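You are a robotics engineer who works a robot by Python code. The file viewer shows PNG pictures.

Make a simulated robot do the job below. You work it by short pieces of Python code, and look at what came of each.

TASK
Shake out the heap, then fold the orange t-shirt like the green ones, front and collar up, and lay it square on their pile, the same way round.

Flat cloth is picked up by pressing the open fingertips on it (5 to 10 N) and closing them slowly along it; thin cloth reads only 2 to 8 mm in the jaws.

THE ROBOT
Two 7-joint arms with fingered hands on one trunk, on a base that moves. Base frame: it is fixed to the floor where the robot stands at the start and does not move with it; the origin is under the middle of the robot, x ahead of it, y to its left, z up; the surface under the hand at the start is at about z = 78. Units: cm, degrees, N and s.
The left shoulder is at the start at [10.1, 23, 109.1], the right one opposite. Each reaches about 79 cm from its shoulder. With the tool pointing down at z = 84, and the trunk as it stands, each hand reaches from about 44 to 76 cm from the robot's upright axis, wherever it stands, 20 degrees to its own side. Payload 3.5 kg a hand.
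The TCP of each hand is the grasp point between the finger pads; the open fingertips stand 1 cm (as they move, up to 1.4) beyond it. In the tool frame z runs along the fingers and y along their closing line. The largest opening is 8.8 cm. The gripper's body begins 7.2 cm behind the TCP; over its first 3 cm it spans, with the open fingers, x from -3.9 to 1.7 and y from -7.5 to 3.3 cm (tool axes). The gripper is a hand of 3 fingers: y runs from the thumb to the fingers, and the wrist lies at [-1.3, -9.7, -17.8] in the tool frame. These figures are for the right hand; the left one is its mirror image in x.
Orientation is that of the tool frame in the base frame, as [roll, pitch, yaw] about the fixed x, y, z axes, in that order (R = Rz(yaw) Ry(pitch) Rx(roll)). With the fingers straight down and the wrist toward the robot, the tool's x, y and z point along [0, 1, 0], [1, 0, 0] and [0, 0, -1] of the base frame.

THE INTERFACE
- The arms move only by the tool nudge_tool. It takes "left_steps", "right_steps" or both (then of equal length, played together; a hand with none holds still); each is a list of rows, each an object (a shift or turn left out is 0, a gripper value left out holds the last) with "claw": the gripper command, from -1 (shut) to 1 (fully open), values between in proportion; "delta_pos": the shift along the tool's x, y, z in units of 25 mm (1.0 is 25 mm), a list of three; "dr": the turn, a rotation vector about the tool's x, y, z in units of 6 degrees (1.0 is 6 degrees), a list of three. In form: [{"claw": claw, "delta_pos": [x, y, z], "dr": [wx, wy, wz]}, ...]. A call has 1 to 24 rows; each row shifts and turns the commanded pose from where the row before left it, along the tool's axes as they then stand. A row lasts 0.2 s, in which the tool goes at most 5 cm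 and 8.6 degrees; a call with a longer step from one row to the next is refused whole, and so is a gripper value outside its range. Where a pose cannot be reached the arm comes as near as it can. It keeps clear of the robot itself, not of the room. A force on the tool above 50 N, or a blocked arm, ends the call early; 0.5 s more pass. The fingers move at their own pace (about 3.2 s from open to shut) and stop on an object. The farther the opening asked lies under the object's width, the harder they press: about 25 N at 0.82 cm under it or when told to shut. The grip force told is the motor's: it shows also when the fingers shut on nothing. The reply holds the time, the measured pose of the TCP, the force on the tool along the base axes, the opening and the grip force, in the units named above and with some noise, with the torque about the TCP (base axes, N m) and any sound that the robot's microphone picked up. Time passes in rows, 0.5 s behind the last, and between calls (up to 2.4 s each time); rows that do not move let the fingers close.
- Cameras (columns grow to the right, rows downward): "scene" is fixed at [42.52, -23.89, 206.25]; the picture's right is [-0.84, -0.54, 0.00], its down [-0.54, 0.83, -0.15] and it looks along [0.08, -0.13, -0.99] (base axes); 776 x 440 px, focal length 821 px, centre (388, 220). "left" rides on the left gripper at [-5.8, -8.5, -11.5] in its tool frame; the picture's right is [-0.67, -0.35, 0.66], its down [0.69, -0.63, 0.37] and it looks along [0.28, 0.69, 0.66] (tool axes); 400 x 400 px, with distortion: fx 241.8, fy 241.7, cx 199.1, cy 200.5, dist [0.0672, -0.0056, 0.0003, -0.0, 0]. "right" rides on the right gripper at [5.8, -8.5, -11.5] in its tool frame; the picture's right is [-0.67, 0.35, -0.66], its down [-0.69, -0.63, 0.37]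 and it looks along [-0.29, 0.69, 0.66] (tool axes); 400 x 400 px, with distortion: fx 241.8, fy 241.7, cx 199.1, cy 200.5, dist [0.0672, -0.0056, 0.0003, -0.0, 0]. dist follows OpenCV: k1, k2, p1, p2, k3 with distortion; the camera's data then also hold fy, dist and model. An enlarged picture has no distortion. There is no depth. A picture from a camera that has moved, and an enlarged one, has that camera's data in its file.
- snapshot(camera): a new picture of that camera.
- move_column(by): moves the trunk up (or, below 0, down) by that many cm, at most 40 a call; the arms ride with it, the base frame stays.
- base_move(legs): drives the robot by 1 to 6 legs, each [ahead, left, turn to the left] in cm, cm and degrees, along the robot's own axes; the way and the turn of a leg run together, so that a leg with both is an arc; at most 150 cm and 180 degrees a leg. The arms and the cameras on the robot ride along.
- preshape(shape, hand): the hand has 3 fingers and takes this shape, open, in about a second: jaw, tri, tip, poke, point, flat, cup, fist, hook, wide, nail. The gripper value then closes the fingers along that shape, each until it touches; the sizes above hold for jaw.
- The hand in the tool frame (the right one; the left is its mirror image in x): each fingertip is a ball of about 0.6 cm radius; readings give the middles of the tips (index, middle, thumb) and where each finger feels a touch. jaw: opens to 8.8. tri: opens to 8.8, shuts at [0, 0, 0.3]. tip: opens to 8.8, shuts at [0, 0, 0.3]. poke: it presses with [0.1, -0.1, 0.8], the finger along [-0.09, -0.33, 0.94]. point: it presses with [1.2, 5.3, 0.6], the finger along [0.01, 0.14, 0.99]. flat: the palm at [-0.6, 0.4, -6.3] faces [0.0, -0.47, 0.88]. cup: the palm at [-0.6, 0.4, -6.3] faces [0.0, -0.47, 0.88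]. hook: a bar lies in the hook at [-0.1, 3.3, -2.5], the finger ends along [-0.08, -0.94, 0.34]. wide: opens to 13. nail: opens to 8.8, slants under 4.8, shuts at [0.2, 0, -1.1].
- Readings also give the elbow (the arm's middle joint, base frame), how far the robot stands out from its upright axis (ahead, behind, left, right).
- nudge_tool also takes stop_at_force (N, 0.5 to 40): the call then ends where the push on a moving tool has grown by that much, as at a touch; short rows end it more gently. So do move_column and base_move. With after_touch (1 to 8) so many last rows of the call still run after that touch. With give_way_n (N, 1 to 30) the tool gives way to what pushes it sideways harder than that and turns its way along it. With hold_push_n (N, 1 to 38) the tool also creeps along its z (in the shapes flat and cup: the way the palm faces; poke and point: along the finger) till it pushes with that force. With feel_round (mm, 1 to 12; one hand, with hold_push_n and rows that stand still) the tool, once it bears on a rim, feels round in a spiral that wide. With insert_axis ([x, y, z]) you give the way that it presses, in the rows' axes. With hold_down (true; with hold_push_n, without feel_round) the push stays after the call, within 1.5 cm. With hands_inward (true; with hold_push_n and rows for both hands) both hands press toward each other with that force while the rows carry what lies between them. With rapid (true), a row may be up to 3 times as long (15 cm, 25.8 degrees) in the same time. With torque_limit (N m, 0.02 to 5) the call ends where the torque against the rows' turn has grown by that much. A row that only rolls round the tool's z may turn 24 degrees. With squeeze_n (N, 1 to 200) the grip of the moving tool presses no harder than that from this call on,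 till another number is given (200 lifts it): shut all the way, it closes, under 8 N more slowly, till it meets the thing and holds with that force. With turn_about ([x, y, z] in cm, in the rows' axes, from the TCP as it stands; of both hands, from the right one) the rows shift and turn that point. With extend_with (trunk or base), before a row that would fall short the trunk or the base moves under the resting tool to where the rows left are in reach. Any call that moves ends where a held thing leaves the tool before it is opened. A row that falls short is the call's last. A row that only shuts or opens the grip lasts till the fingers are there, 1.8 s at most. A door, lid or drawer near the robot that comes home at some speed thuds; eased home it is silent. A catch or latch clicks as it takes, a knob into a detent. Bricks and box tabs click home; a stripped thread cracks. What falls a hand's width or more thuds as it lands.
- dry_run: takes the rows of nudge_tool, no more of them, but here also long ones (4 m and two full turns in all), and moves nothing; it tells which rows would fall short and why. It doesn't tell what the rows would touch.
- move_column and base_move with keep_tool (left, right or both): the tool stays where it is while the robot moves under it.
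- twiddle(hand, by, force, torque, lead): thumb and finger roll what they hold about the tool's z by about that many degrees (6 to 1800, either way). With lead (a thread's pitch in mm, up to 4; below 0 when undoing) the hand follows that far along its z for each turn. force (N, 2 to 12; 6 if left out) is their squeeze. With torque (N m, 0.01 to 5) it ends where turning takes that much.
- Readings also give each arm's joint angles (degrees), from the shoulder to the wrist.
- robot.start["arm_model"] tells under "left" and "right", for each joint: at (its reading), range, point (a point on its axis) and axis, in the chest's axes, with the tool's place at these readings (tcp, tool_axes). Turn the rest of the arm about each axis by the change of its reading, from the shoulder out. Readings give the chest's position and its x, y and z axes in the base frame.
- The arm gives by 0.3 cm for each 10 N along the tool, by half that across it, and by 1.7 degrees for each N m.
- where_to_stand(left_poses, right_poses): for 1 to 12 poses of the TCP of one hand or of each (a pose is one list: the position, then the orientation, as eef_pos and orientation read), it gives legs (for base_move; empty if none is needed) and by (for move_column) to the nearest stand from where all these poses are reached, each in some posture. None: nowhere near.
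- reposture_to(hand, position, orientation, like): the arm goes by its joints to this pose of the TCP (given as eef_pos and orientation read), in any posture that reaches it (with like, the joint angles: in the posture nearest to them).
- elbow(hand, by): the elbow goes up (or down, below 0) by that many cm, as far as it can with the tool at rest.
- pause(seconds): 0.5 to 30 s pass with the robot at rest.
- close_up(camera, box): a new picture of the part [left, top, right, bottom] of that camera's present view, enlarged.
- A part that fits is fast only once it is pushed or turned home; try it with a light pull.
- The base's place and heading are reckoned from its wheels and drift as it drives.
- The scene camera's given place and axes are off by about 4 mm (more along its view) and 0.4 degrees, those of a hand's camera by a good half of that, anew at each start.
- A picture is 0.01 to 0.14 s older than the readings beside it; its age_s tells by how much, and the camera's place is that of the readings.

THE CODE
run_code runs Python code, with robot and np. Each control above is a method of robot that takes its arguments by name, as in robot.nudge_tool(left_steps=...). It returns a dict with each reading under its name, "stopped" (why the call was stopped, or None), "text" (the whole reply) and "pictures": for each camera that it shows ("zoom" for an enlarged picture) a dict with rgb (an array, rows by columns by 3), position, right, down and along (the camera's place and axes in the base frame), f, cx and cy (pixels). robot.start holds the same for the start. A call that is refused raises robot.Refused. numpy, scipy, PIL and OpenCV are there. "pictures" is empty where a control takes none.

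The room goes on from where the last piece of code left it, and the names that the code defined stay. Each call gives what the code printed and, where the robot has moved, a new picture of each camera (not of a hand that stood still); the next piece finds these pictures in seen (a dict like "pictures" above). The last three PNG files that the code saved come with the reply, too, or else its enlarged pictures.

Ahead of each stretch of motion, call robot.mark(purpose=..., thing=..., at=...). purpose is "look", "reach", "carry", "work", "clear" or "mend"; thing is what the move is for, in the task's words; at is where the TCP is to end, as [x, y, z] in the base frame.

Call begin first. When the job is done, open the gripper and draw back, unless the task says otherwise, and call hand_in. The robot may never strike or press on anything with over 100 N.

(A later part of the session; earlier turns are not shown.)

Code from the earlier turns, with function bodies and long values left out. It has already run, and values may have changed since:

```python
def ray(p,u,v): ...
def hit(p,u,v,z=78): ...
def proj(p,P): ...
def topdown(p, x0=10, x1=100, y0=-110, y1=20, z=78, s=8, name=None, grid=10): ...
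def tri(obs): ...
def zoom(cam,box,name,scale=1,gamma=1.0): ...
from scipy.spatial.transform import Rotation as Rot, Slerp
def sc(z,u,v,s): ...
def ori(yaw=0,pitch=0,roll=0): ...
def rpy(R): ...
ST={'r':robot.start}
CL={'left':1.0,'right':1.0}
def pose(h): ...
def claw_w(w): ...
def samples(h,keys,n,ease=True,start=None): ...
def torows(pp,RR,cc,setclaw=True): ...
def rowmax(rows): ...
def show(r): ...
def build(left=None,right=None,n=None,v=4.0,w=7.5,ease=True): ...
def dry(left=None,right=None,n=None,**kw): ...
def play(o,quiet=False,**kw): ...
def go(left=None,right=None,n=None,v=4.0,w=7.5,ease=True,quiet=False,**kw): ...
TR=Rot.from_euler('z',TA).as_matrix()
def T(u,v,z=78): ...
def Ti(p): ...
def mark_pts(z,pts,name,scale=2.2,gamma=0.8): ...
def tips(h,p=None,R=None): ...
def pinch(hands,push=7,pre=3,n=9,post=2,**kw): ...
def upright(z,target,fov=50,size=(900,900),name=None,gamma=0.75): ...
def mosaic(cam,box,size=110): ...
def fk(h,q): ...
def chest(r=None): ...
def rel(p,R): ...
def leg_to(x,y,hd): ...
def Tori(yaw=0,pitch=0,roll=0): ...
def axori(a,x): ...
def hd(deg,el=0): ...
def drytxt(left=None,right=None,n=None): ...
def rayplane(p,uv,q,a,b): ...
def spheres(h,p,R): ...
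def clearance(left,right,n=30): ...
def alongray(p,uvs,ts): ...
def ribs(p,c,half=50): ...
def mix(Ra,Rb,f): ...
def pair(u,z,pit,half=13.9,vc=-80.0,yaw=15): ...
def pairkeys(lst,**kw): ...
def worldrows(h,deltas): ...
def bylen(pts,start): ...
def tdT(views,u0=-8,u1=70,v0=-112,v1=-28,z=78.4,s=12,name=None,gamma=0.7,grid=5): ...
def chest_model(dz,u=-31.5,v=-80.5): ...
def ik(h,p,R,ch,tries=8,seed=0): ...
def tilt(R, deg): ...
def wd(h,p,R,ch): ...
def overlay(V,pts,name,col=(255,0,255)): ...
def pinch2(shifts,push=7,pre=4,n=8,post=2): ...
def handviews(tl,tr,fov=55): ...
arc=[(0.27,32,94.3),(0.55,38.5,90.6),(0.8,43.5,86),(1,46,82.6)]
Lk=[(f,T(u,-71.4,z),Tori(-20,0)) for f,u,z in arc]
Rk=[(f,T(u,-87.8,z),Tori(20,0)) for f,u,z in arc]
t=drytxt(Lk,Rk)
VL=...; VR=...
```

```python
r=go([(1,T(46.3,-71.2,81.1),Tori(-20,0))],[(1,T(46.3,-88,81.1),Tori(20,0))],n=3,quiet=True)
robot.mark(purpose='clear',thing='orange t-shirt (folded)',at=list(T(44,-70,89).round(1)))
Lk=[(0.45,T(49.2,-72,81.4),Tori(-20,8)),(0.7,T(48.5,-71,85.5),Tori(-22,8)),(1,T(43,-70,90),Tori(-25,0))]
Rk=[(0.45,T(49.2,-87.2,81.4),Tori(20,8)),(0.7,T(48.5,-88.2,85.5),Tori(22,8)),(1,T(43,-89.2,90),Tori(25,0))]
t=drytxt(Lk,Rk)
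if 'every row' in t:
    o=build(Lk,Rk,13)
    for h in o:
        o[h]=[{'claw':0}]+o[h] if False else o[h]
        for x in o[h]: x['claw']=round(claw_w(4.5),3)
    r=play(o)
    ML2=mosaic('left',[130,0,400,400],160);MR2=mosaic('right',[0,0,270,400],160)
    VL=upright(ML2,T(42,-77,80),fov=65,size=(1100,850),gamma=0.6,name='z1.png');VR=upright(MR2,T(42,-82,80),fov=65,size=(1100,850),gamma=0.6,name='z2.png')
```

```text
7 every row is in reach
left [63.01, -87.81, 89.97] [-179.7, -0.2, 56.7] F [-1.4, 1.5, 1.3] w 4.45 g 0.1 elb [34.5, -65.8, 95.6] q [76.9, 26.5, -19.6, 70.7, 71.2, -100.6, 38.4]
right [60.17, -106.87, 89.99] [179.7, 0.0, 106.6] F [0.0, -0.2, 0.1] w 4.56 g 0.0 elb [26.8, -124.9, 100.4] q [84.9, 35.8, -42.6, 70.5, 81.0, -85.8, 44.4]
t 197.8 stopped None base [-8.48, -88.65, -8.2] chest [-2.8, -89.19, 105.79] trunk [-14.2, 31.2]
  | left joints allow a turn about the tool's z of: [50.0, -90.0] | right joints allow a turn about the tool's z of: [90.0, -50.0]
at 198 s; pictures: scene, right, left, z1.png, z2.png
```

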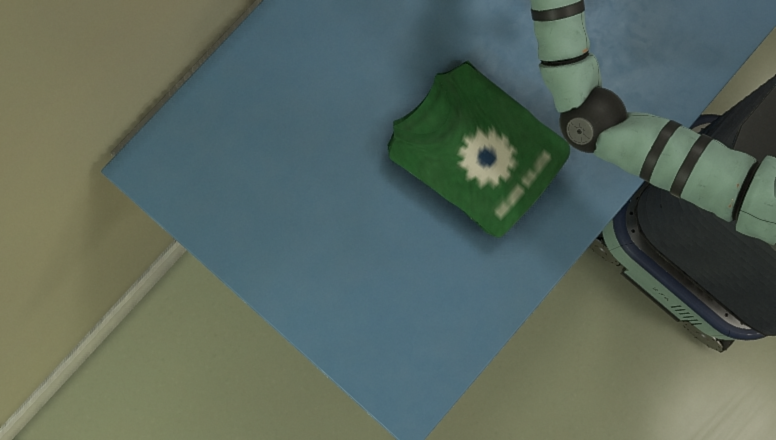

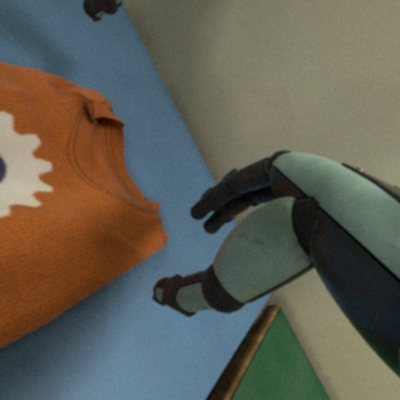

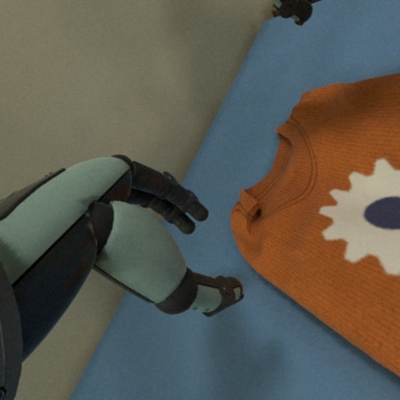

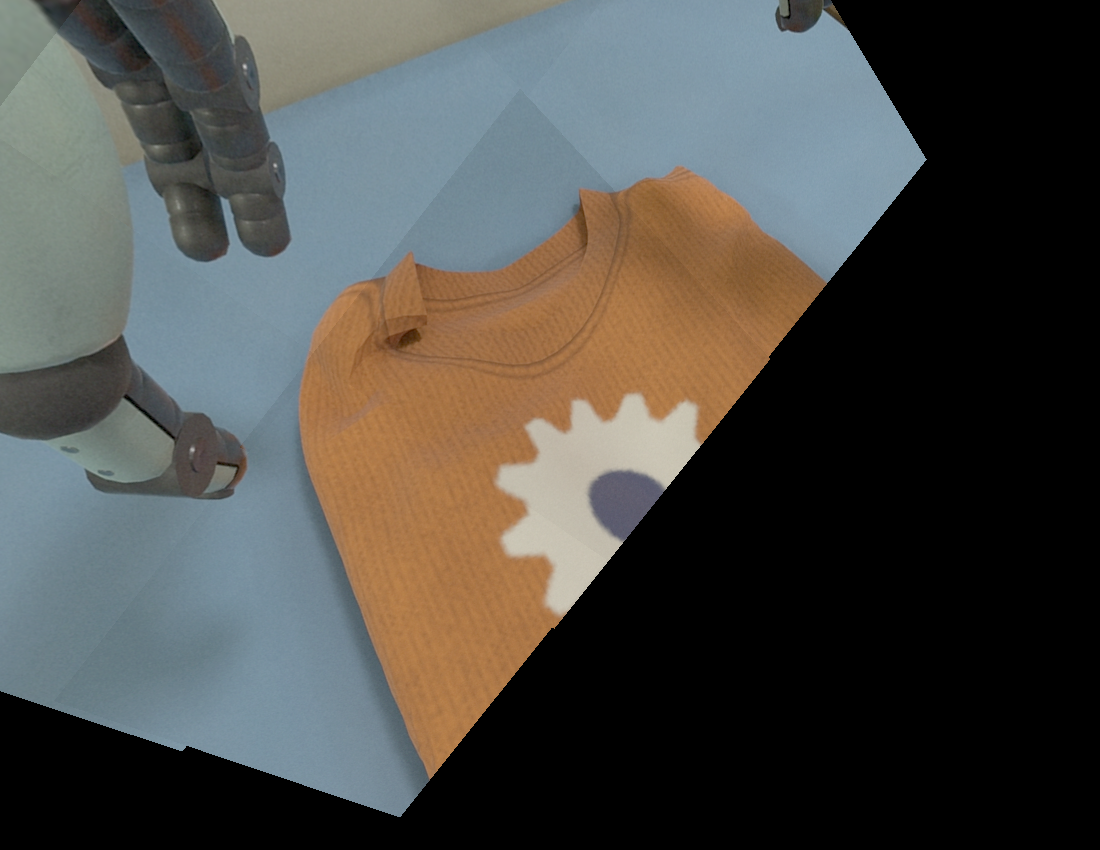

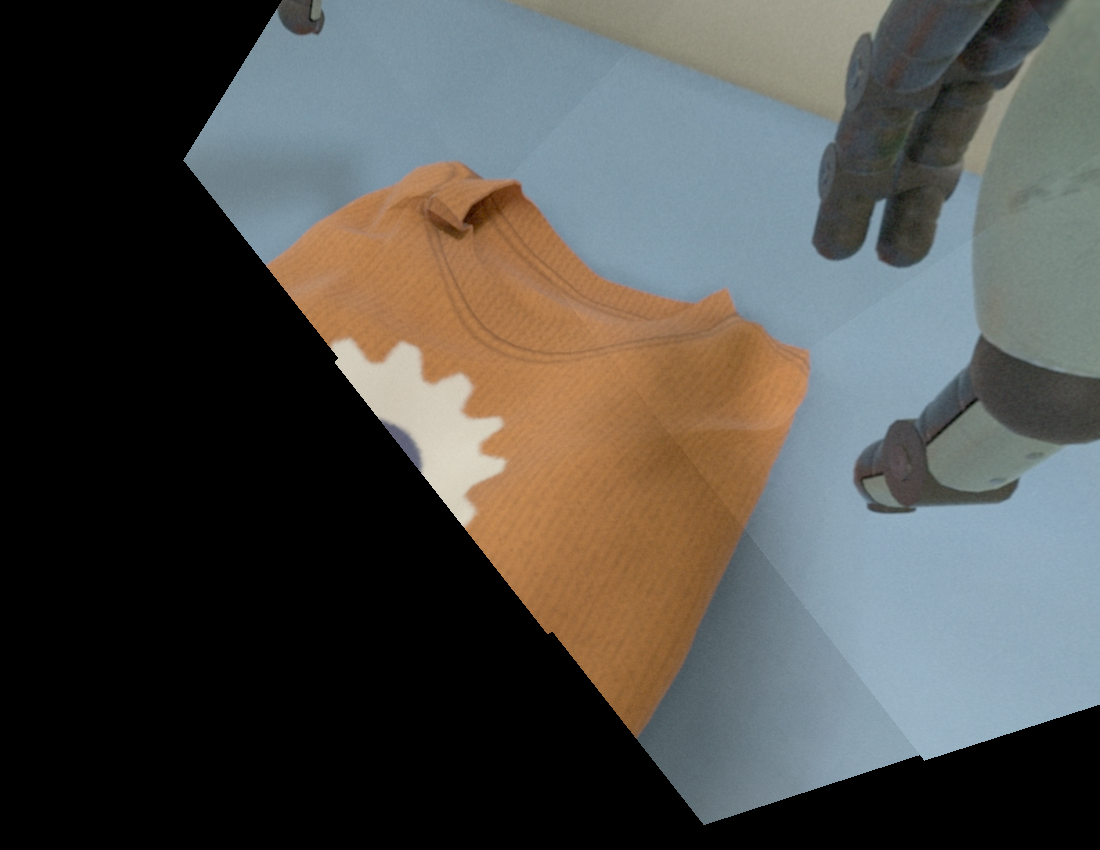

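```python
for nm,a,b in [('tipL',(411,253),(518,182)),('tipR',(582,190),(727,290)),('cornerR',(683,168),(808,355)),('shoulderL',(372,283),(458,163)),('front neck',(520,372),(500,345)),('kink',(390,343),(428,212)),('tooth',(690,403),(500,422)),('tooth2',(580,402),(403,343))]:
    X,e=tri([(VL,*a),(VR,*b)]);print(nm,Ti(X).round(1),e)
tdT([ML2],u0=22,u1=56,v0=-94,v1=-64,s=24,z=80.8,name='z1.png',grid=2)
tdT([MR2],u0=22,u1=56,v0=-94,v1=-64,s=24,z=80.8,name='z2.png',grid=2)
```

```text
tipL [ 50.  -75.7  81.8] [array([0.4, 0.9]), array([ 0.3, -0.8])]
tipR [ 52.2 -84.8  78.5] [array([0.4, 1.2]), array([ 0.6, -1.2])]
cornerR [ 50.2 -88.9  79.4] [array([0.7, 2.1]), array([ 1.2, -2.2])]
shoulderL [ 48.7 -73.8  82.8] [array([-0.3, -0.6]), array([-0.2,  0.6])]
front neck [ 45.3 -77.7  77.9] [array([2.6, 5. ]), array([ 2.4, -4.8])]
kink [ 46.9 -73.4  81.6] [array([0.2, 0.4]), array([ 0.1, -0.3])]
tooth [ 40.  -81.   81.9] [array([ -5.4, -11.4]), array([-7.1, 10.8])]
tooth2 [ 40.7 -77.3  83.4] [array([1.1, 2.1]), array([ 1.1, -2. ])]
at 198 s; pictures: z1.png, z2.png
```

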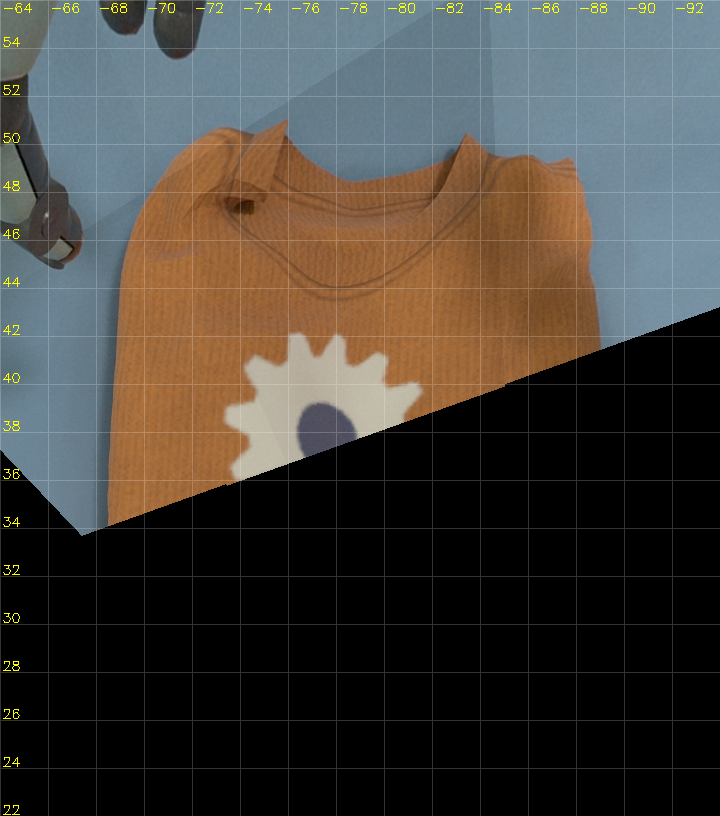

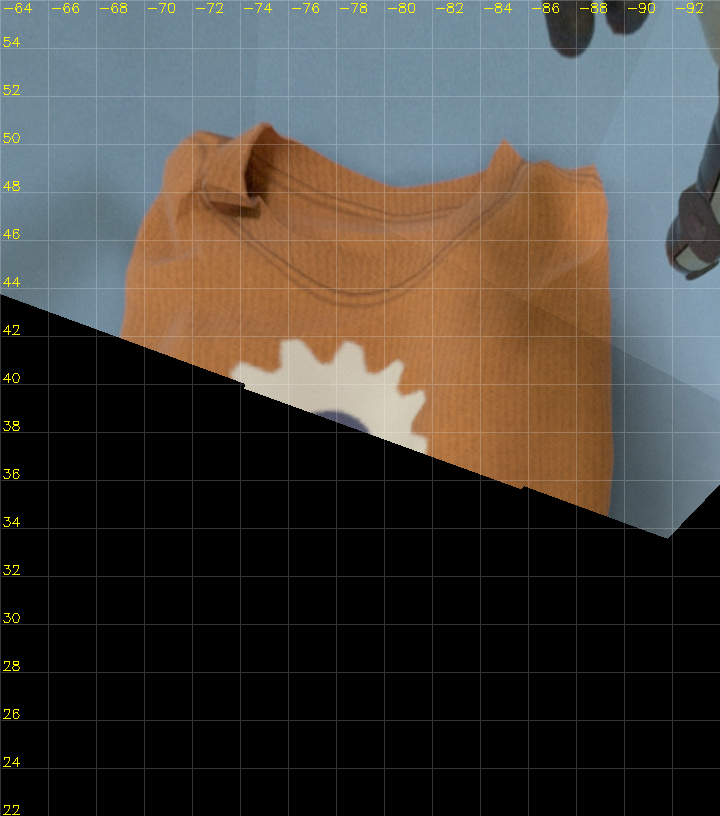

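```python
def Rg(h,yaw,lean,tl):
    s=-1 if h=='left' else 1
    ax=Tori(s*yaw)[:,1]
    return Rot.from_rotvec(ax*np.radians(tl)*(-s if False else 1)*np.sign(np.cross(ax,[0,0,-1.])@(TR@np.array([1,0,0.])))).as_matrix()@Tori(s*yaw,lean)
print(TR.T@Rg('left',82,8,20),TR.T@Rg('right',82,8,20))
Lk=[(1,T(43.5,-69.8,86),Rg('left',82,8,20),claw_w(5.1))];Rk=[(1,T(43.5,-89.2,86),Rg('right',82,8,20),claw_w(4.0))]
print(clearance(Lk,Rk,8))
t=drytxt([(0.5,)+Lk[0][1:],(0.75,T(43.5,-70.7,79.5)),(1,T(43.8,-73,79.3),Rg('left',82,24,20))],[(0.5,)+Rk[0][1:],(0.75,T(43.5,-88.3,79.5)),(1,T(43.8,-86.7,79.3),Rg('right',82,24,20))])
if 'every row' in t:
    robot.mark(purpose='reach',thing='folded orange t-shirt (both sides, all layers)',at=list(T(43.5,-70.7,79.5).round(1)))
    r=go(Lk,Rk);print(Ti(r['left_elbow']),Ti(r['right_elbow']))
    ML2=mosaic('left',[130,60,400,400],150);MR2=mosaic('right',[0,60,270,400],150)
    VL=upright(ML2,T(42,-72,79.5),fov=60,size=(1100,850),gamma=0.55);overlay(VL,[np.r_[t[:2],78.2] for t in tips('left')],'z1.png')
    VR=upright(MR2,T(42,-87,79.5),fov=60,size=(1100,850),gamma=0.55);overlay(VR,[np.r_[t[:2],78.2] for t in tips('right')],'z2.png')
```

```text
[[ 0.9305476   0.09068191  0.35476466]
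 [ 0.13077994 -0.98725549 -0.09068191]
 [ 0.34202014  0.13077994 -0.9305476 ]] [[-0.9305476   0.09068191  0.35476466]
 [ 0.13077994  0.98725549  0.09068191]
 [-0.34202014  0.13077994 -0.9305476 ]]
[10.3 11.2 11.2 11.2 11.3 11.5 11.8 12.1 12.3]
19 every row is in reach
left [63.48, -87.73, 86.02] [171.7, -19.9, -0.2] F [-1.5, 1.5, 1.5] w 4.88 g 0.0 elb [33.6, -64.5, 93.4] q [71.9, 26.7, -12.8, 61.1, 94.8, -90.1, -42.3]
right [60.69, -106.83, 86.0] [171.9, 19.7, 164.0] F [0.4, 1.2, -0.4] w 4.06 g 0.1 elb [25.6, -124.7, 96.2] q [76.7, 32.4, -30.9, 60.2, 103.1, -77.3, -42.7]
t 200.4 stopped None base [-8.48, -88.65, -8.2] chest [-2.8, -89.18, 105.79] trunk [-14.2, 31.2]
  | left joints allow a turn about the tool's z of: [30.0, -190.0] | right joints allow a turn about the tool's z of: [180.0, -30.0]
[ 10.61609182 -51.10722644  93.4       ] [  11.30534096 -111.83255012   96.2       ]
at 200 s; pictures: scene, right, left, z1.png, z2.png
```

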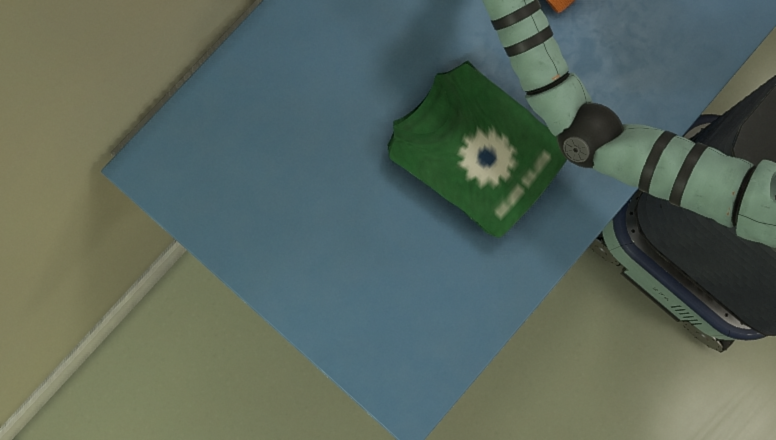

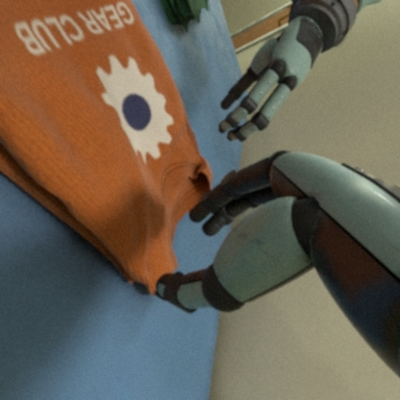

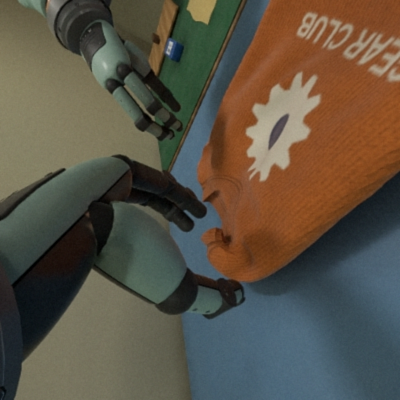

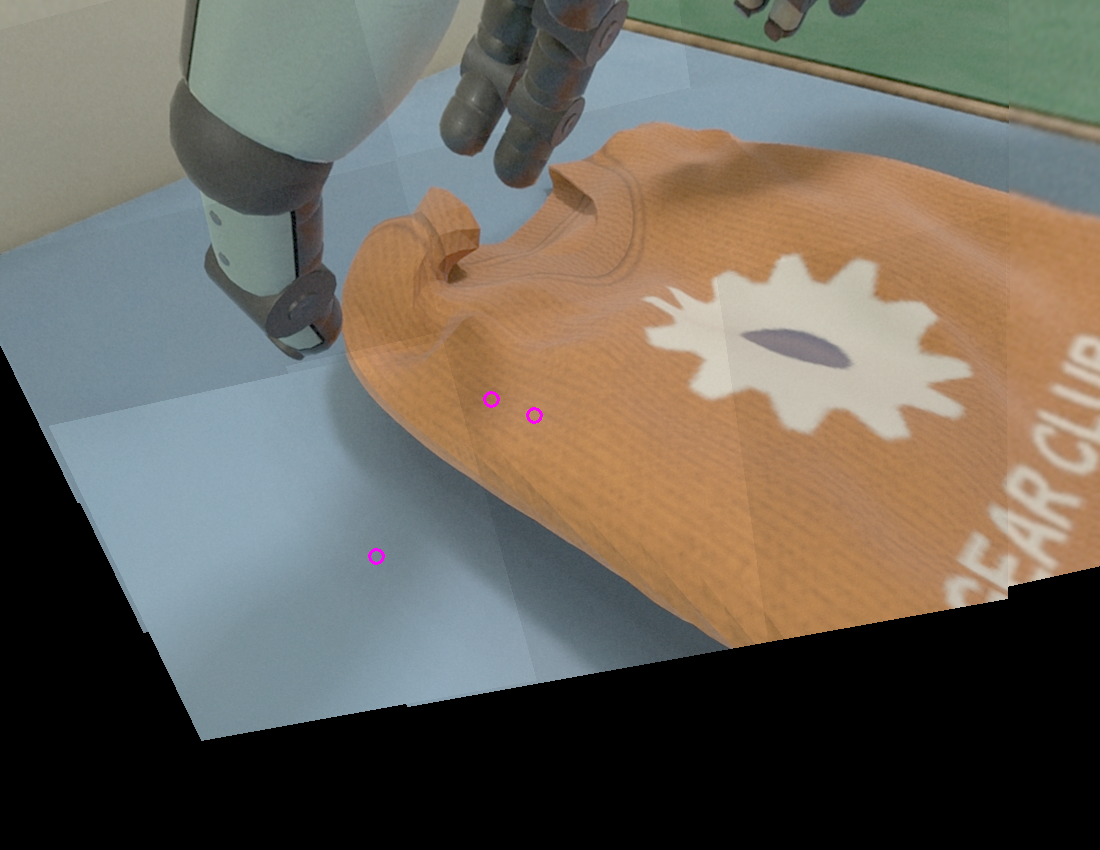

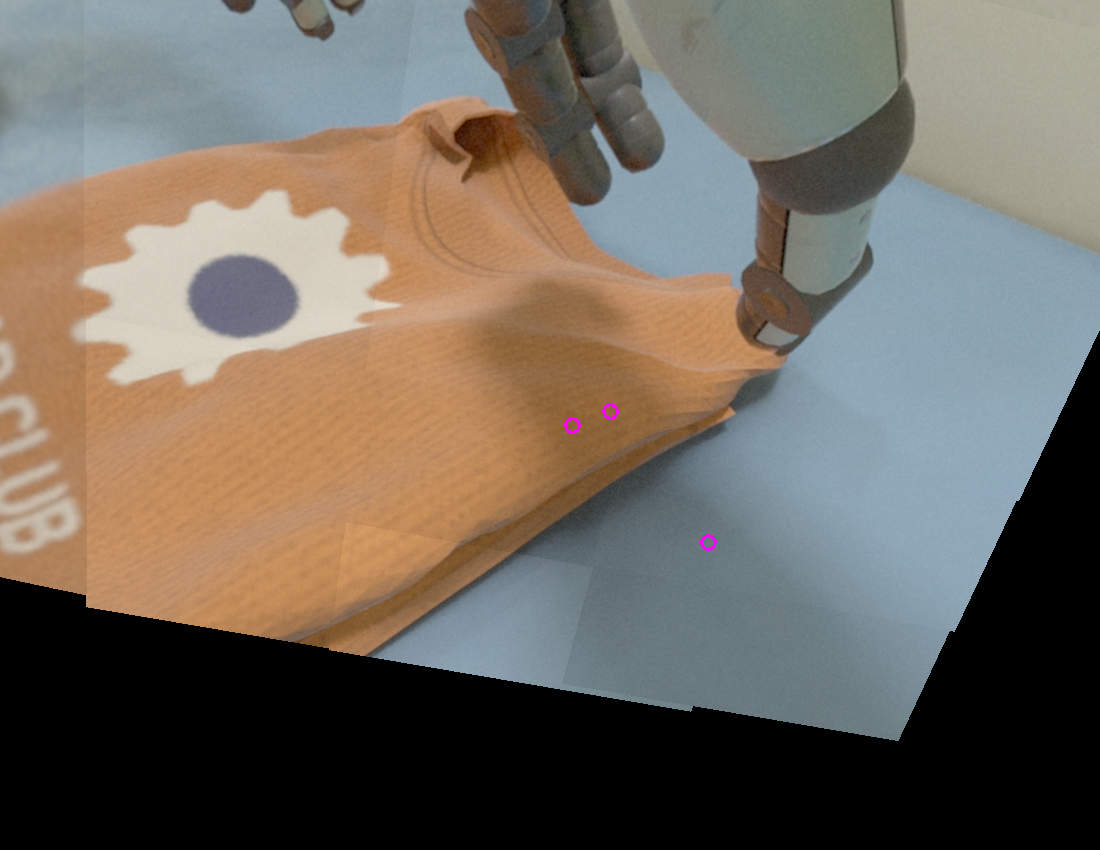

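```python
print([Ti(hit(VR,*uv,78.6)).round(1).tolist() for uv in [(735,412),(640,465),(560,518),(365,657)]])
for zz in (79.5,80.5): print(zz,[Ti(hit(VL,*uv,zz)).round(1).tolist() for uv in [(350,360),(400,420),(450,462),(735,648)]])
print(Ti(tri([(VL,797,347),(VR,243,297)])[0]))
MS=mosaic('scene',[500,0,660,90],160);tdT([MS],u0=15,u1=42,v0=-85,v1=-50,s=24,z=79.3,name='z1.png',grid=2)
tdT([MR2],u0=20,u1=54,v0=-94,v1=-62,s=22,z=81,name='z2.png',grid=2)
```

```text
[[47.1, -89.3, 78.6], [43.5, -89.0, 78.6], [40.7, -89.1, 78.6], [35.0, -89.3, 78.6]]
79.5 [[48.3, -70.5, 79.5], [45.3, -69.6, 79.5], [43.2, -69.4, 79.5], [35.0, -69.3, 79.5]]
80.5 [[47.2, -69.8, 80.5], [44.5, -69.0, 80.5], [42.5, -68.8, 80.5], [34.9, -68.7, 80.5]]
[ 37.68850522 -77.74416731  80.5605424 ]
at 200 s; pictures: z1.png, z2.png
```

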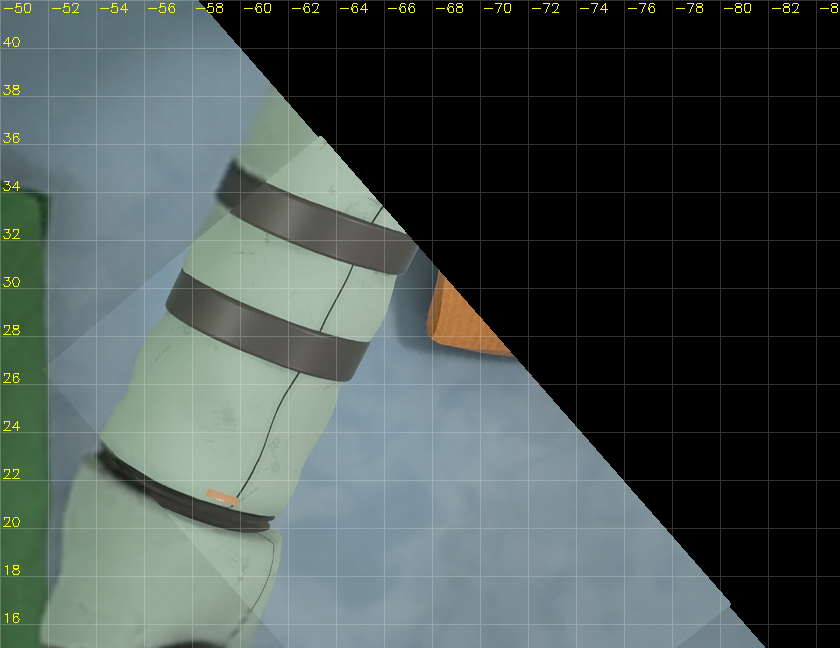

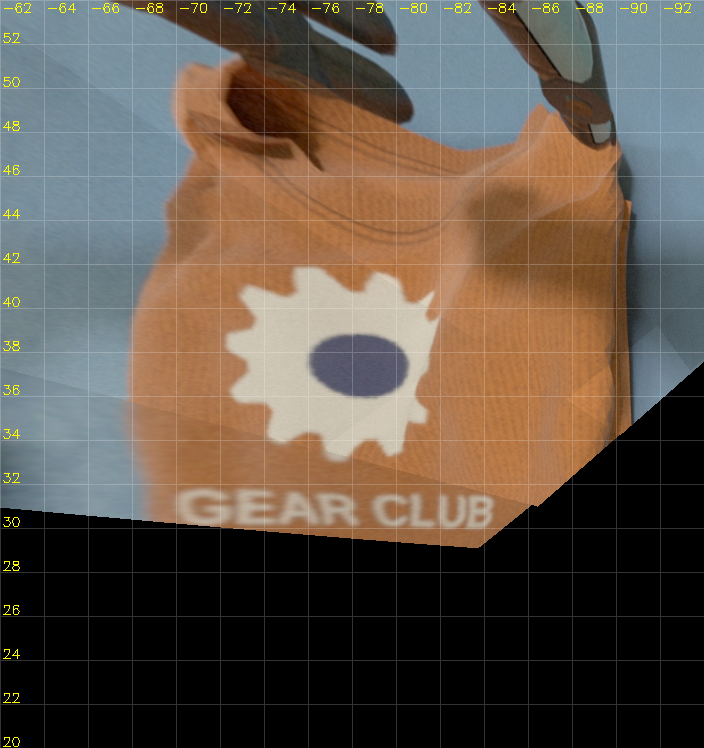

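```python
r=go([(1,T(43.7,-70.8,80.0),Rg('left',82,8,20),claw_w(4.9))],[(1,T(43.7,-88.3,79.9),Rg('right',82,8,20),claw_w(4.0))],n=6,quiet=True)
print(r['stopped'],r['left_ft_force'],r['right_ft_force'],Ti(r['left_elbow']))
n=12;o={}
for h,s in (('left',2.2),('right',1.8)):
    p,R=pose(h);dirv=Tori(-82 if h=='left' else 82)[:,1]
    rows=torows(*samples(h,[(1,p+dirv*s,Rg(h,82,22,20),-1)],n,ease=False))
    o[h]=[{'claw':round(CL[h],3)} for _ in range(4)]+rows+[{'claw':-1} for _ in range(3)]
r=play(o,hold_push_n=8)
for h in o: print(h,Ti(r[h+'_eef_pos']).round(1),r[h+'_fingertips'],Ti(r[h+'_elbow']).round(0))
VL,VR=handviews((43,-72,80),(43,-87,80),fov=60)
```

```text
None [-0.8, 3.1, 0.6] [-0.5, 0.6, 1.4] [  9.7836373  -52.33889989  91.2       ]
left [63.75, -91.09, 79.38] [158.2, -20.1, 0.1] F [0.3, 2.0, 10.3] w 0.7 g 24.2 elb [32.6, -67.6, 91.3] q [69.9, 18.8, -5.9, 44.0, 100.2, -80.6, -68.2]
right [61.84, -104.24, 79.24] [157.9, 20.1, 163.8] F [-0.2, -0.7, 6.1] w 0.97 g 25.1 elb [25.5, -120.6, 92.7] q [72.4, 22.2, -21.3, 42.3, 111.0, -71.7, -71.0]
t 206.4 stopped None base [-8.49, -88.65, -8.2] chest [-3.07, -89.15, 105.82] trunk [-14.2, 31.2]
  | left joints allow a turn about the tool's z of: [10.0, -120.0] | right joints allow a turn about the tool's z of: [160.0, -10.0]
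left [ 44.3 -73.1  79.4] [[-0.51, 0.98, 0.36], [0.77, 0.9, 0.28], [-0.21, -0.33, 0.01]] [ 10. -54.  91.]
right [ 44.2 -86.4  79.2] [[0.14, 1.12, 0.23], [-0.86, 1.04, 0.33], [0.08, -0.17, -0.13]] [  11. -108.   93.]
at 208 s; pictures: scene, right, left, z1.png, z2.png
```

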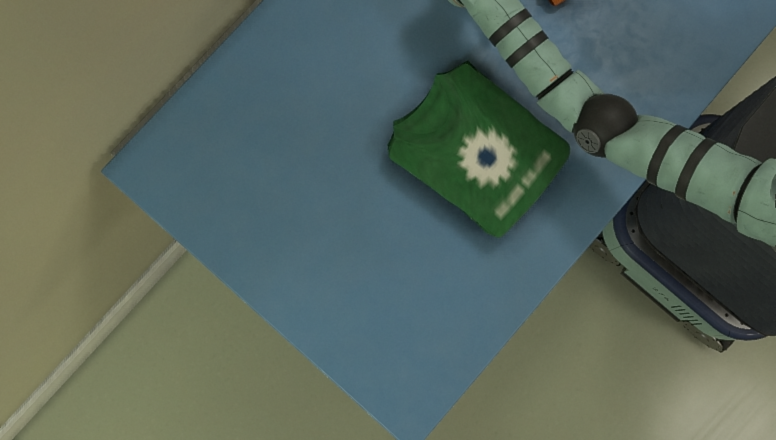

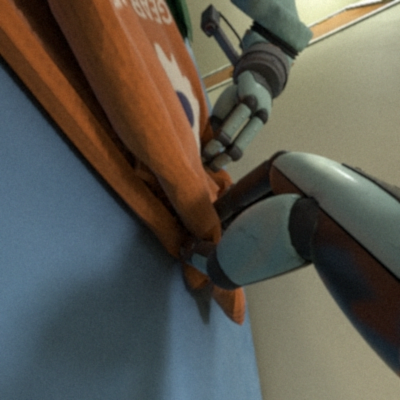

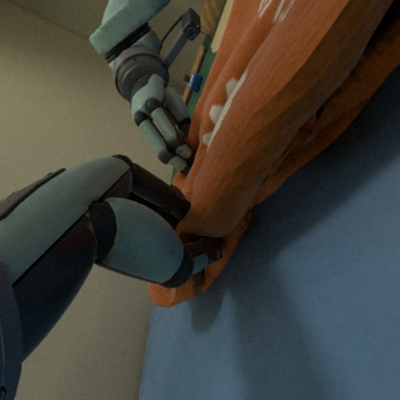

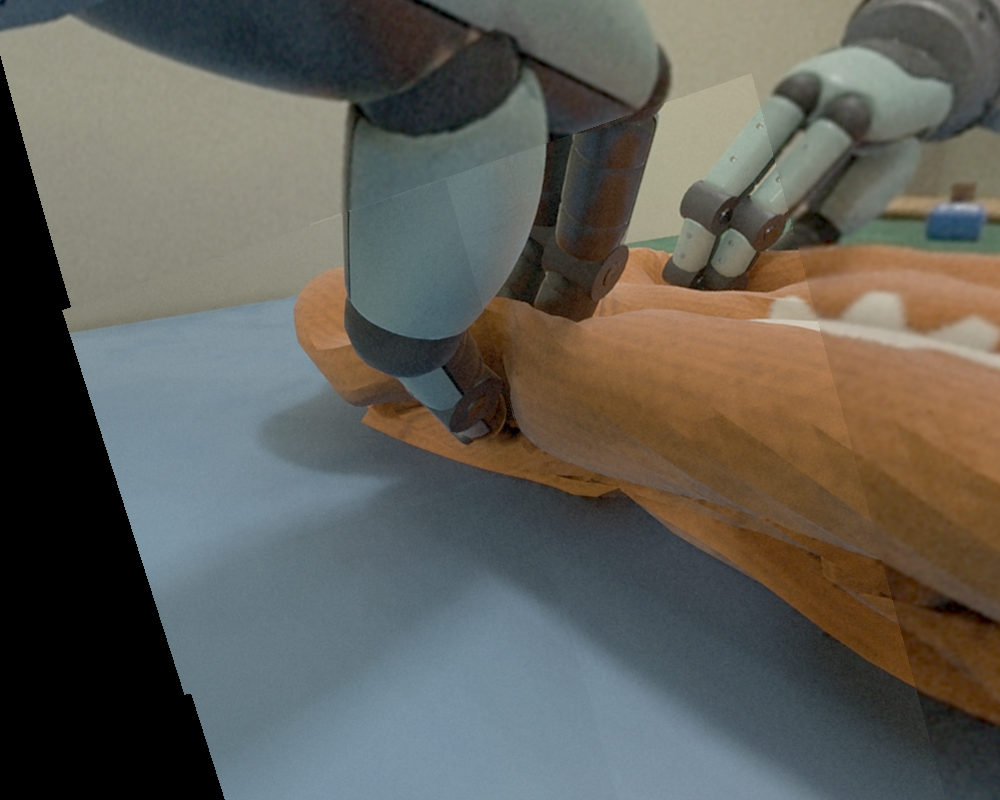

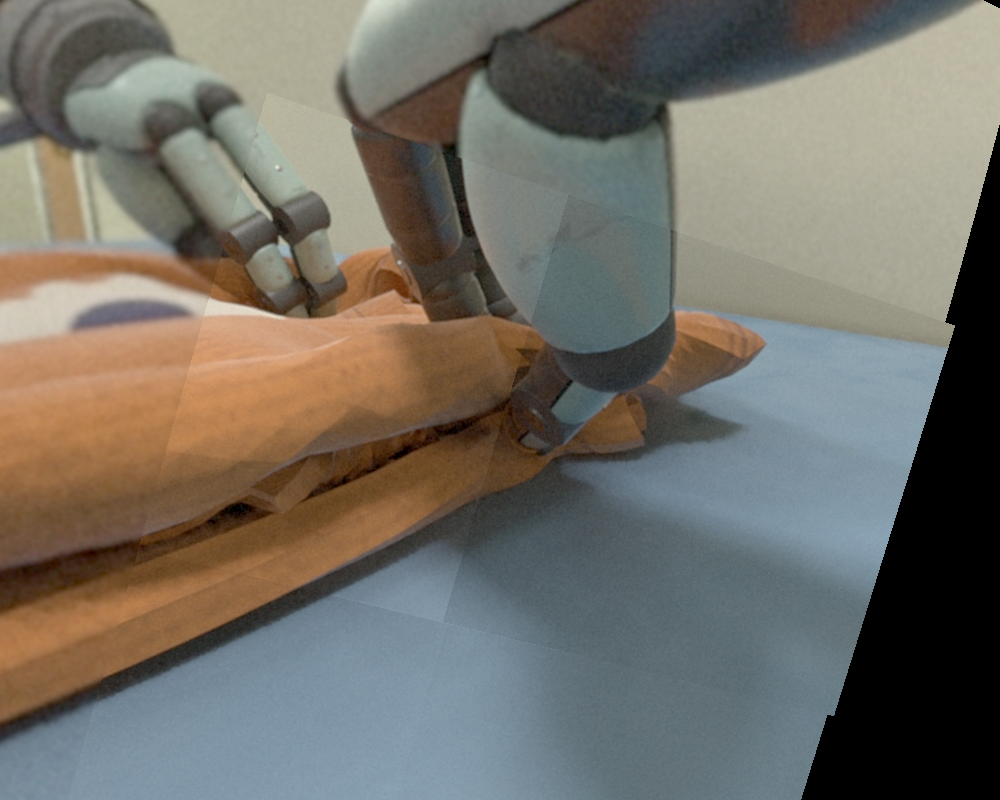

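```python
robot.mark(purpose='carry',thing='folded orange t-shirt (to the green pile)',at=list(T(28.5,-36,83).round(1)))
r=go([(1,T(43.6,-72.9,83.5),Rg('left',82,22,24))],[(1,T(43.6,-86.6,83.5),Rg('right',82,22,24))],n=5)
VL,VR=handviews((43,-72,81),(43,-87,81),fov=60)
```

```text
left [63.19, -90.83, 83.25] [158.0, -24.0, -0.3] F [-2.5, 2.9, 0.8] w 0.59 g 24.6 elb [32.1, -65.9, 90.4] q [67.0, 21.3, -6.7, 57.1, 99.5, -82.0, -61.2]
right [61.25, -104.32, 83.23] [157.9, 23.6, 163.4] F [0.7, -0.3, -1.1] w 0.97 g 25.0 elb [24.4, -123.1, 92.1] q [69.8, 26.6, -22.4, 56.8, 107.6, -70.2, -62.5]
t 209.0 stopped None base [-8.48, -88.65, -8.2] chest [-2.82, -89.19, 105.79] trunk [-14.2, 31.2]
  | left joints allow a turn about the tool's z of: [30.0, -110.0] | right joints allow a turn about the tool's z of: [130.0, -30.0]
at 209 s; pictures: scene, right, left, z1.png, z2.png
```

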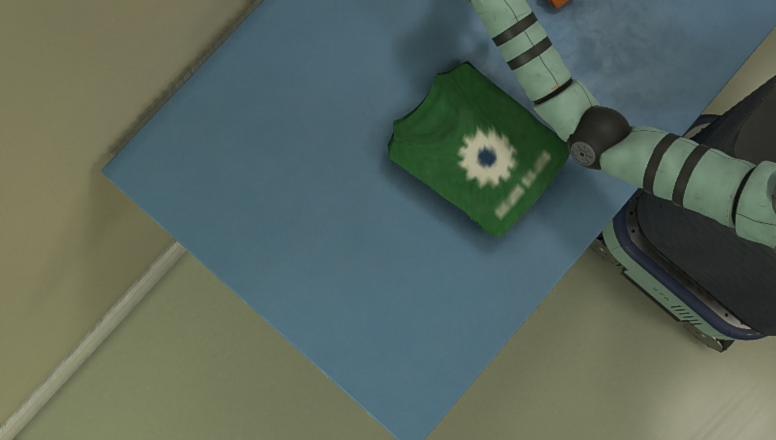

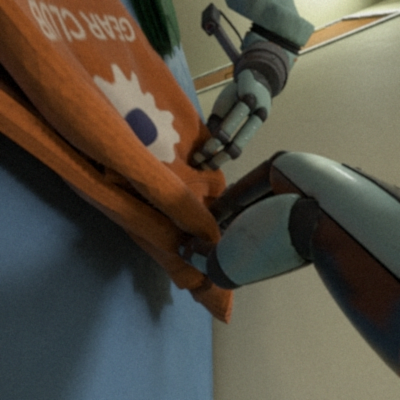

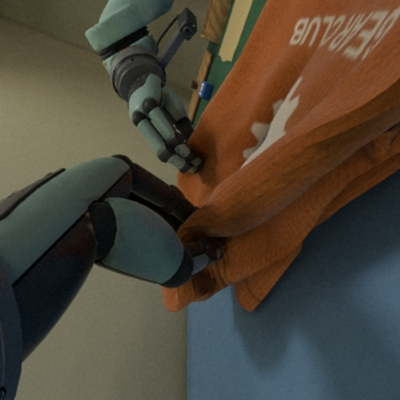

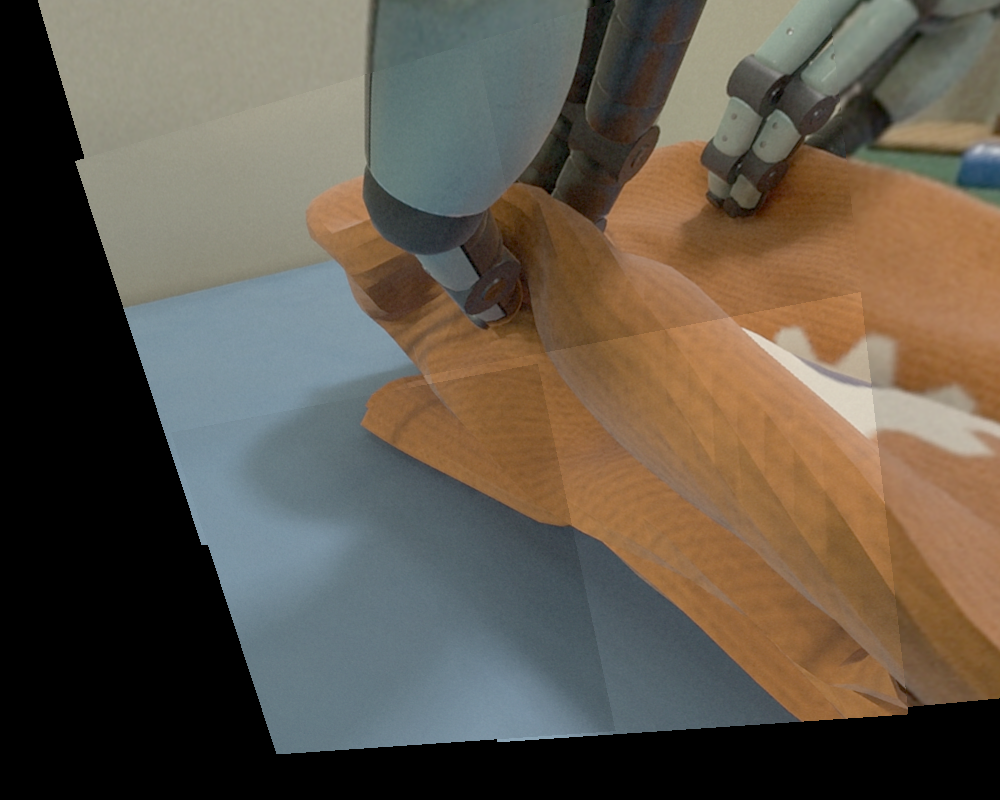

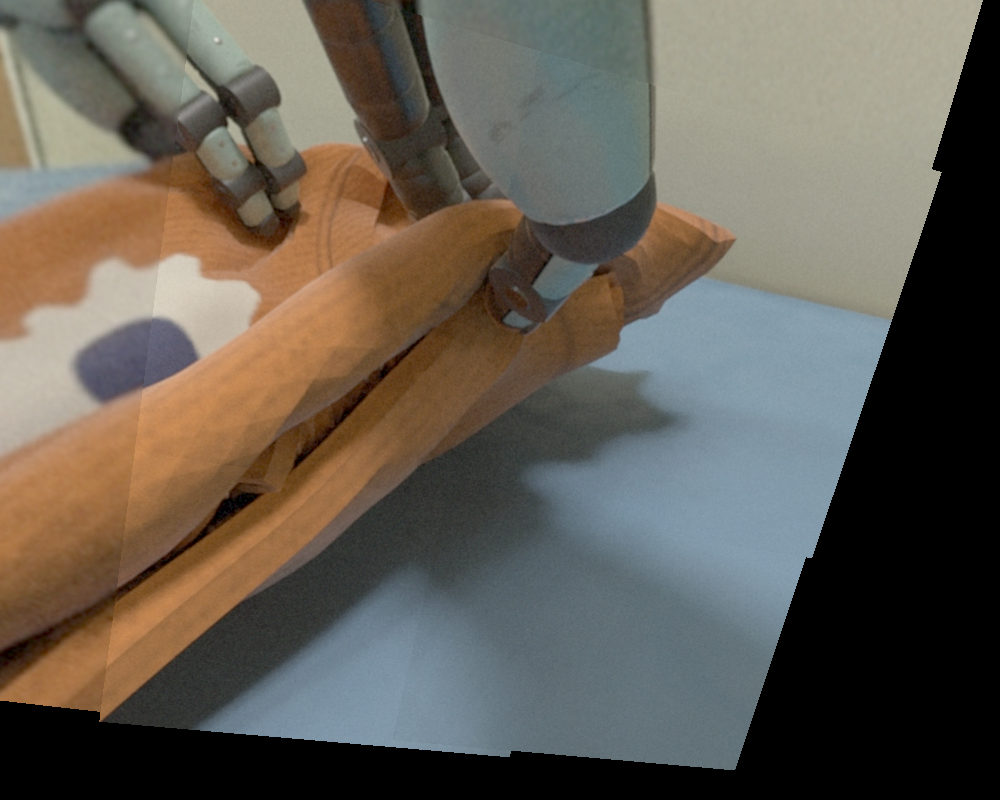

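```python
for zz in (78.3,78.8): print(zz,[Ti(hit(VL,*uv,zz)).round(1).tolist() for uv in [(362,424),(440,468),(545,521),(600,540),(700,625),(800,720)]])
ZZ=zoom('left',[190,210,330,350],None);upright(ZZ,T(43,-72,79.5),fov=38,size=(1100,800),gamma=0.5,name='z1.png')
for w,lean in [(3.6,14),(2,20),(0.6,28)]:
    R=Rg('left',82,lean,18);ix=R@np.array([-0.5,w/2+0.55,0.33]);th=R@np.array([0,-(w/2+0.62),0.3]);cam=R@np.array([-5.8,-8.5,-11.5])
    print(w,lean,'index above thumb',round(ix[2]-th[2],2),'tcp z for thumb on table',round(78.6-th[2],2),'cam z',round(78.6-th[2]+cam[2],1))
```

```text
78.3 [[48.6, -72.2, 78.3], [45.2, -72.1, 78.3], [41.8, -72.2, 78.3], [40.5, -72.4, 78.3], [37.6, -71.6, 78.3], [35.5, -70.8, 78.3]]
78.8 [[47.8, -71.7, 78.8], [44.6, -71.6, 78.8], [41.3, -71.6, 78.8], [40.1, -71.9, 78.8], [37.4, -71.1, 78.8], [35.4, -70.3, 78.8]]
3.6 14 index above thumb 0.92 tcp z for thumb on table 79.43 cam z 86.3
2 20 index above thumb 0.85 tcp z for thumb on table 79.4 cam z 85.1
0.6 28 index above thumb 0.61 tcp z for thumb on table 79.26 cam z 83.3
at 209 s; pictures: z1.png
```

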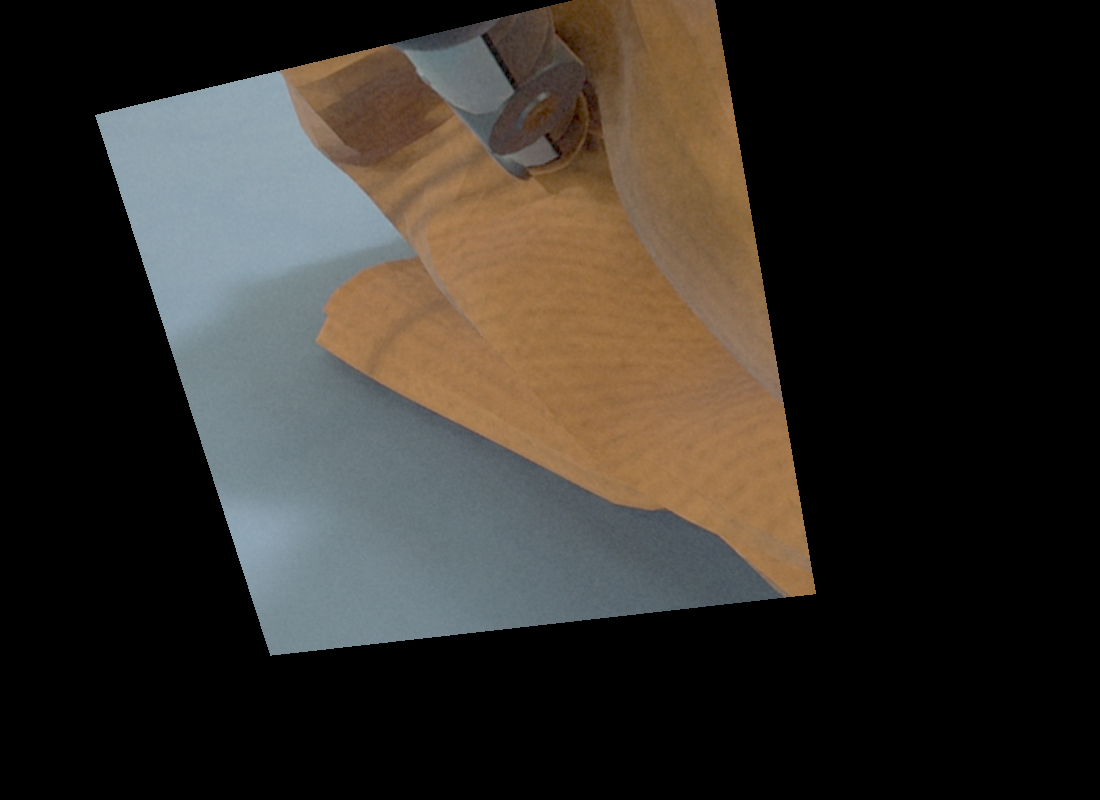

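```python
t=drytxt([(0.5,T(43.8,-72.3,79.4),Rg('left',82,14,19)),(1,T(44,-73.9,79.1),Rg('left',82,28,19))],None)
if 'every row' in t:
    robot.mark(purpose='mend',thing='folded orange t-shirt (take the lower half too, left side)',at=list(T(44,-73.9,79.2).round(1)))
    o=build([(1,T(44,-73.6,80.2),Rg('left',82,16,19))],None,4)
    p1=(T(44,-73.6,80.2),Rg('left',82,16,19))
    o['left']+=torows(*samples('left',[(1,T(43.8,-72.25,80.1),Rg('left',82,14,19),claw_w(3.6))],8,ease=False,start=p1))
    r=play(o,quiet=True);print(r['stopped'],r['left_width'],r['left_ft_force'])
    ZZ=zoom('left',[170,190,330,350],None);upright(ZZ,T(43,-72,79.5),fov=45,size=(1100,800),gamma=0.5,name='z1.png')
```

```text
5 every row is in reach
None 3.51 [-1.0, 0.6, -0.1]
at 212 s; pictures: scene, left, z1.png
```

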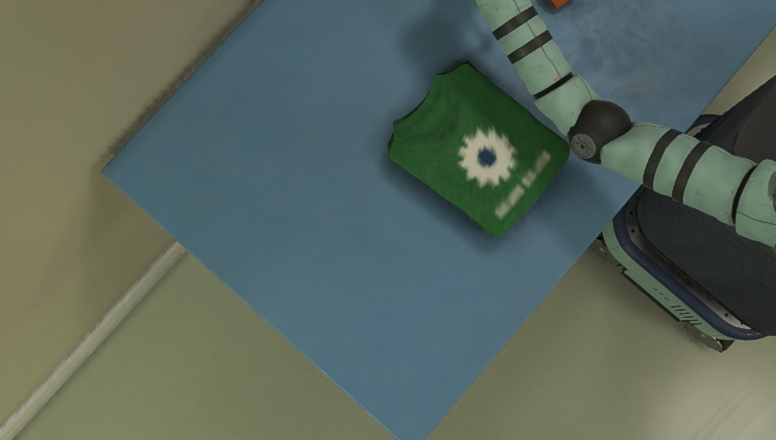

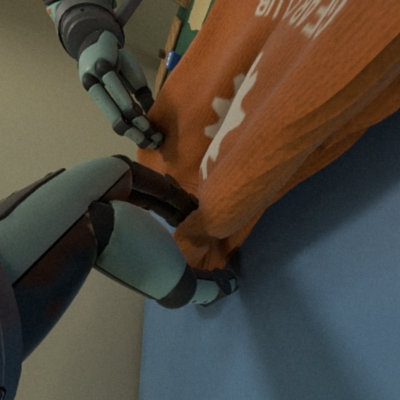

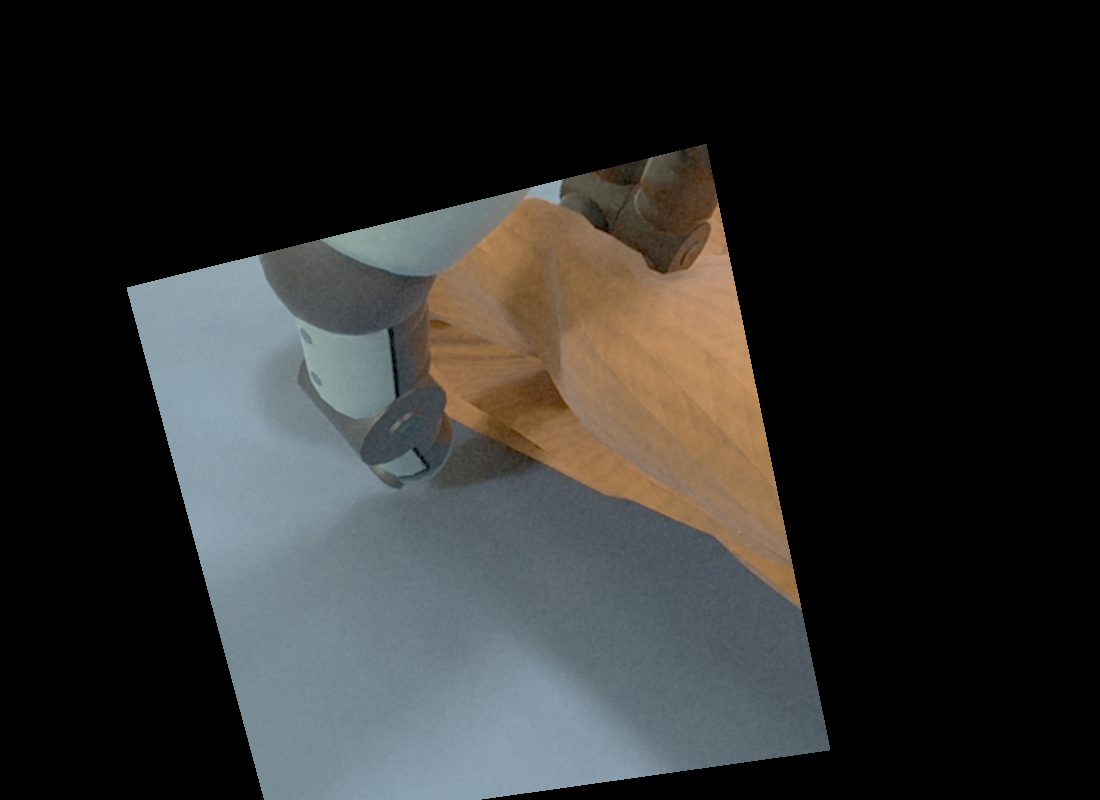

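```python
p,R=pose('left');dirv=Tori(-82)[:,1]
rows=torows(*samples('left',[(1,p+dirv*1.7+[0,0,-0.3],Rg('left',82,27,19),-1)],10,ease=False))
r=play({'left':[{'claw':round(CL['left'],3)} for _ in range(6)]+rows+[{'claw':-1} for _ in range(3)]},hold_push_n=7)
print(Ti(r['left_eef_pos']).round(1),r['left_fingertips'])
ZZ=zoom('left',[150,190,330,370],None);upright(ZZ,T(43,-72.5,79.5),fov=45,size=(1000,700),gamma=0.5,name='z3.png')
r=go([(1,T(43.6,-73.6,83.5),Rg('left',82,23,24))],None,n=5)
VL,VR=handviews((43,-72,81),(43,-87,81),fov=60)
```

```text
left [63.69, -91.91, 79.29] [153.1, -18.9, -0.1] F [0.7, 3.0, 7.2] w 0.86 g 24.9 elb [32.89, -68.4, 91.9] q [71.4, 17.5, -2.7, 38.3, 104.7, -82.4, -73.3]
right [61.21, -104.32, 83.19] [158.2, 24.0, 163.6] F [0.7, 0.1, -0.2] w 0.97 g 25.2 elb [24.4, -123.1, 92.1] q [69.7, 26.6, -22.6, 56.9, 107.3, -70.0, -62.5]
t 216.2 stopped None base [-8.48, -88.65, -8.2] chest [-2.88, -89.17, 105.8] trunk [-14.2, 31.2]
  | left joints allow a turn about the tool's z of: [10.0, -120.0]
[ 44.3 -73.9  79.3] [[-0.33, 1.03, 0.32], [0.98, 1.02, 0.16], [-0.1, -0.32, 0.04]]
left [62.95, -91.62, 83.32] [157.2, -24.0, -0.7] F [-2.1, 0.4, 0.0] w 0.78 g 25.0 elb [32.1, -66.4, 90.3] q [67.3, 20.3, -6.3, 56.7, 99.7, -82.1, -61.9]
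right [61.23, -104.33, 83.18] [158.2, 24.0, 163.6] F [-0.2, 0.2, -0.2] w 0.97 g 24.9 elb [24.4, -123.1, 92.1] q [69.7, 26.6, -22.6, 57.0, 107.3, -70.0, -62.5]
t 217.8 stopped None base [-8.48, -88.65, -8.2] chest [-2.82, -89.19, 105.79] trunk [-14.2, 31.2]
  | left joints allow a turn about the tool's z of: [30.0, -110.0]
at 219 s; pictures: scene, left, z3.png, z1.png, z2.png
```

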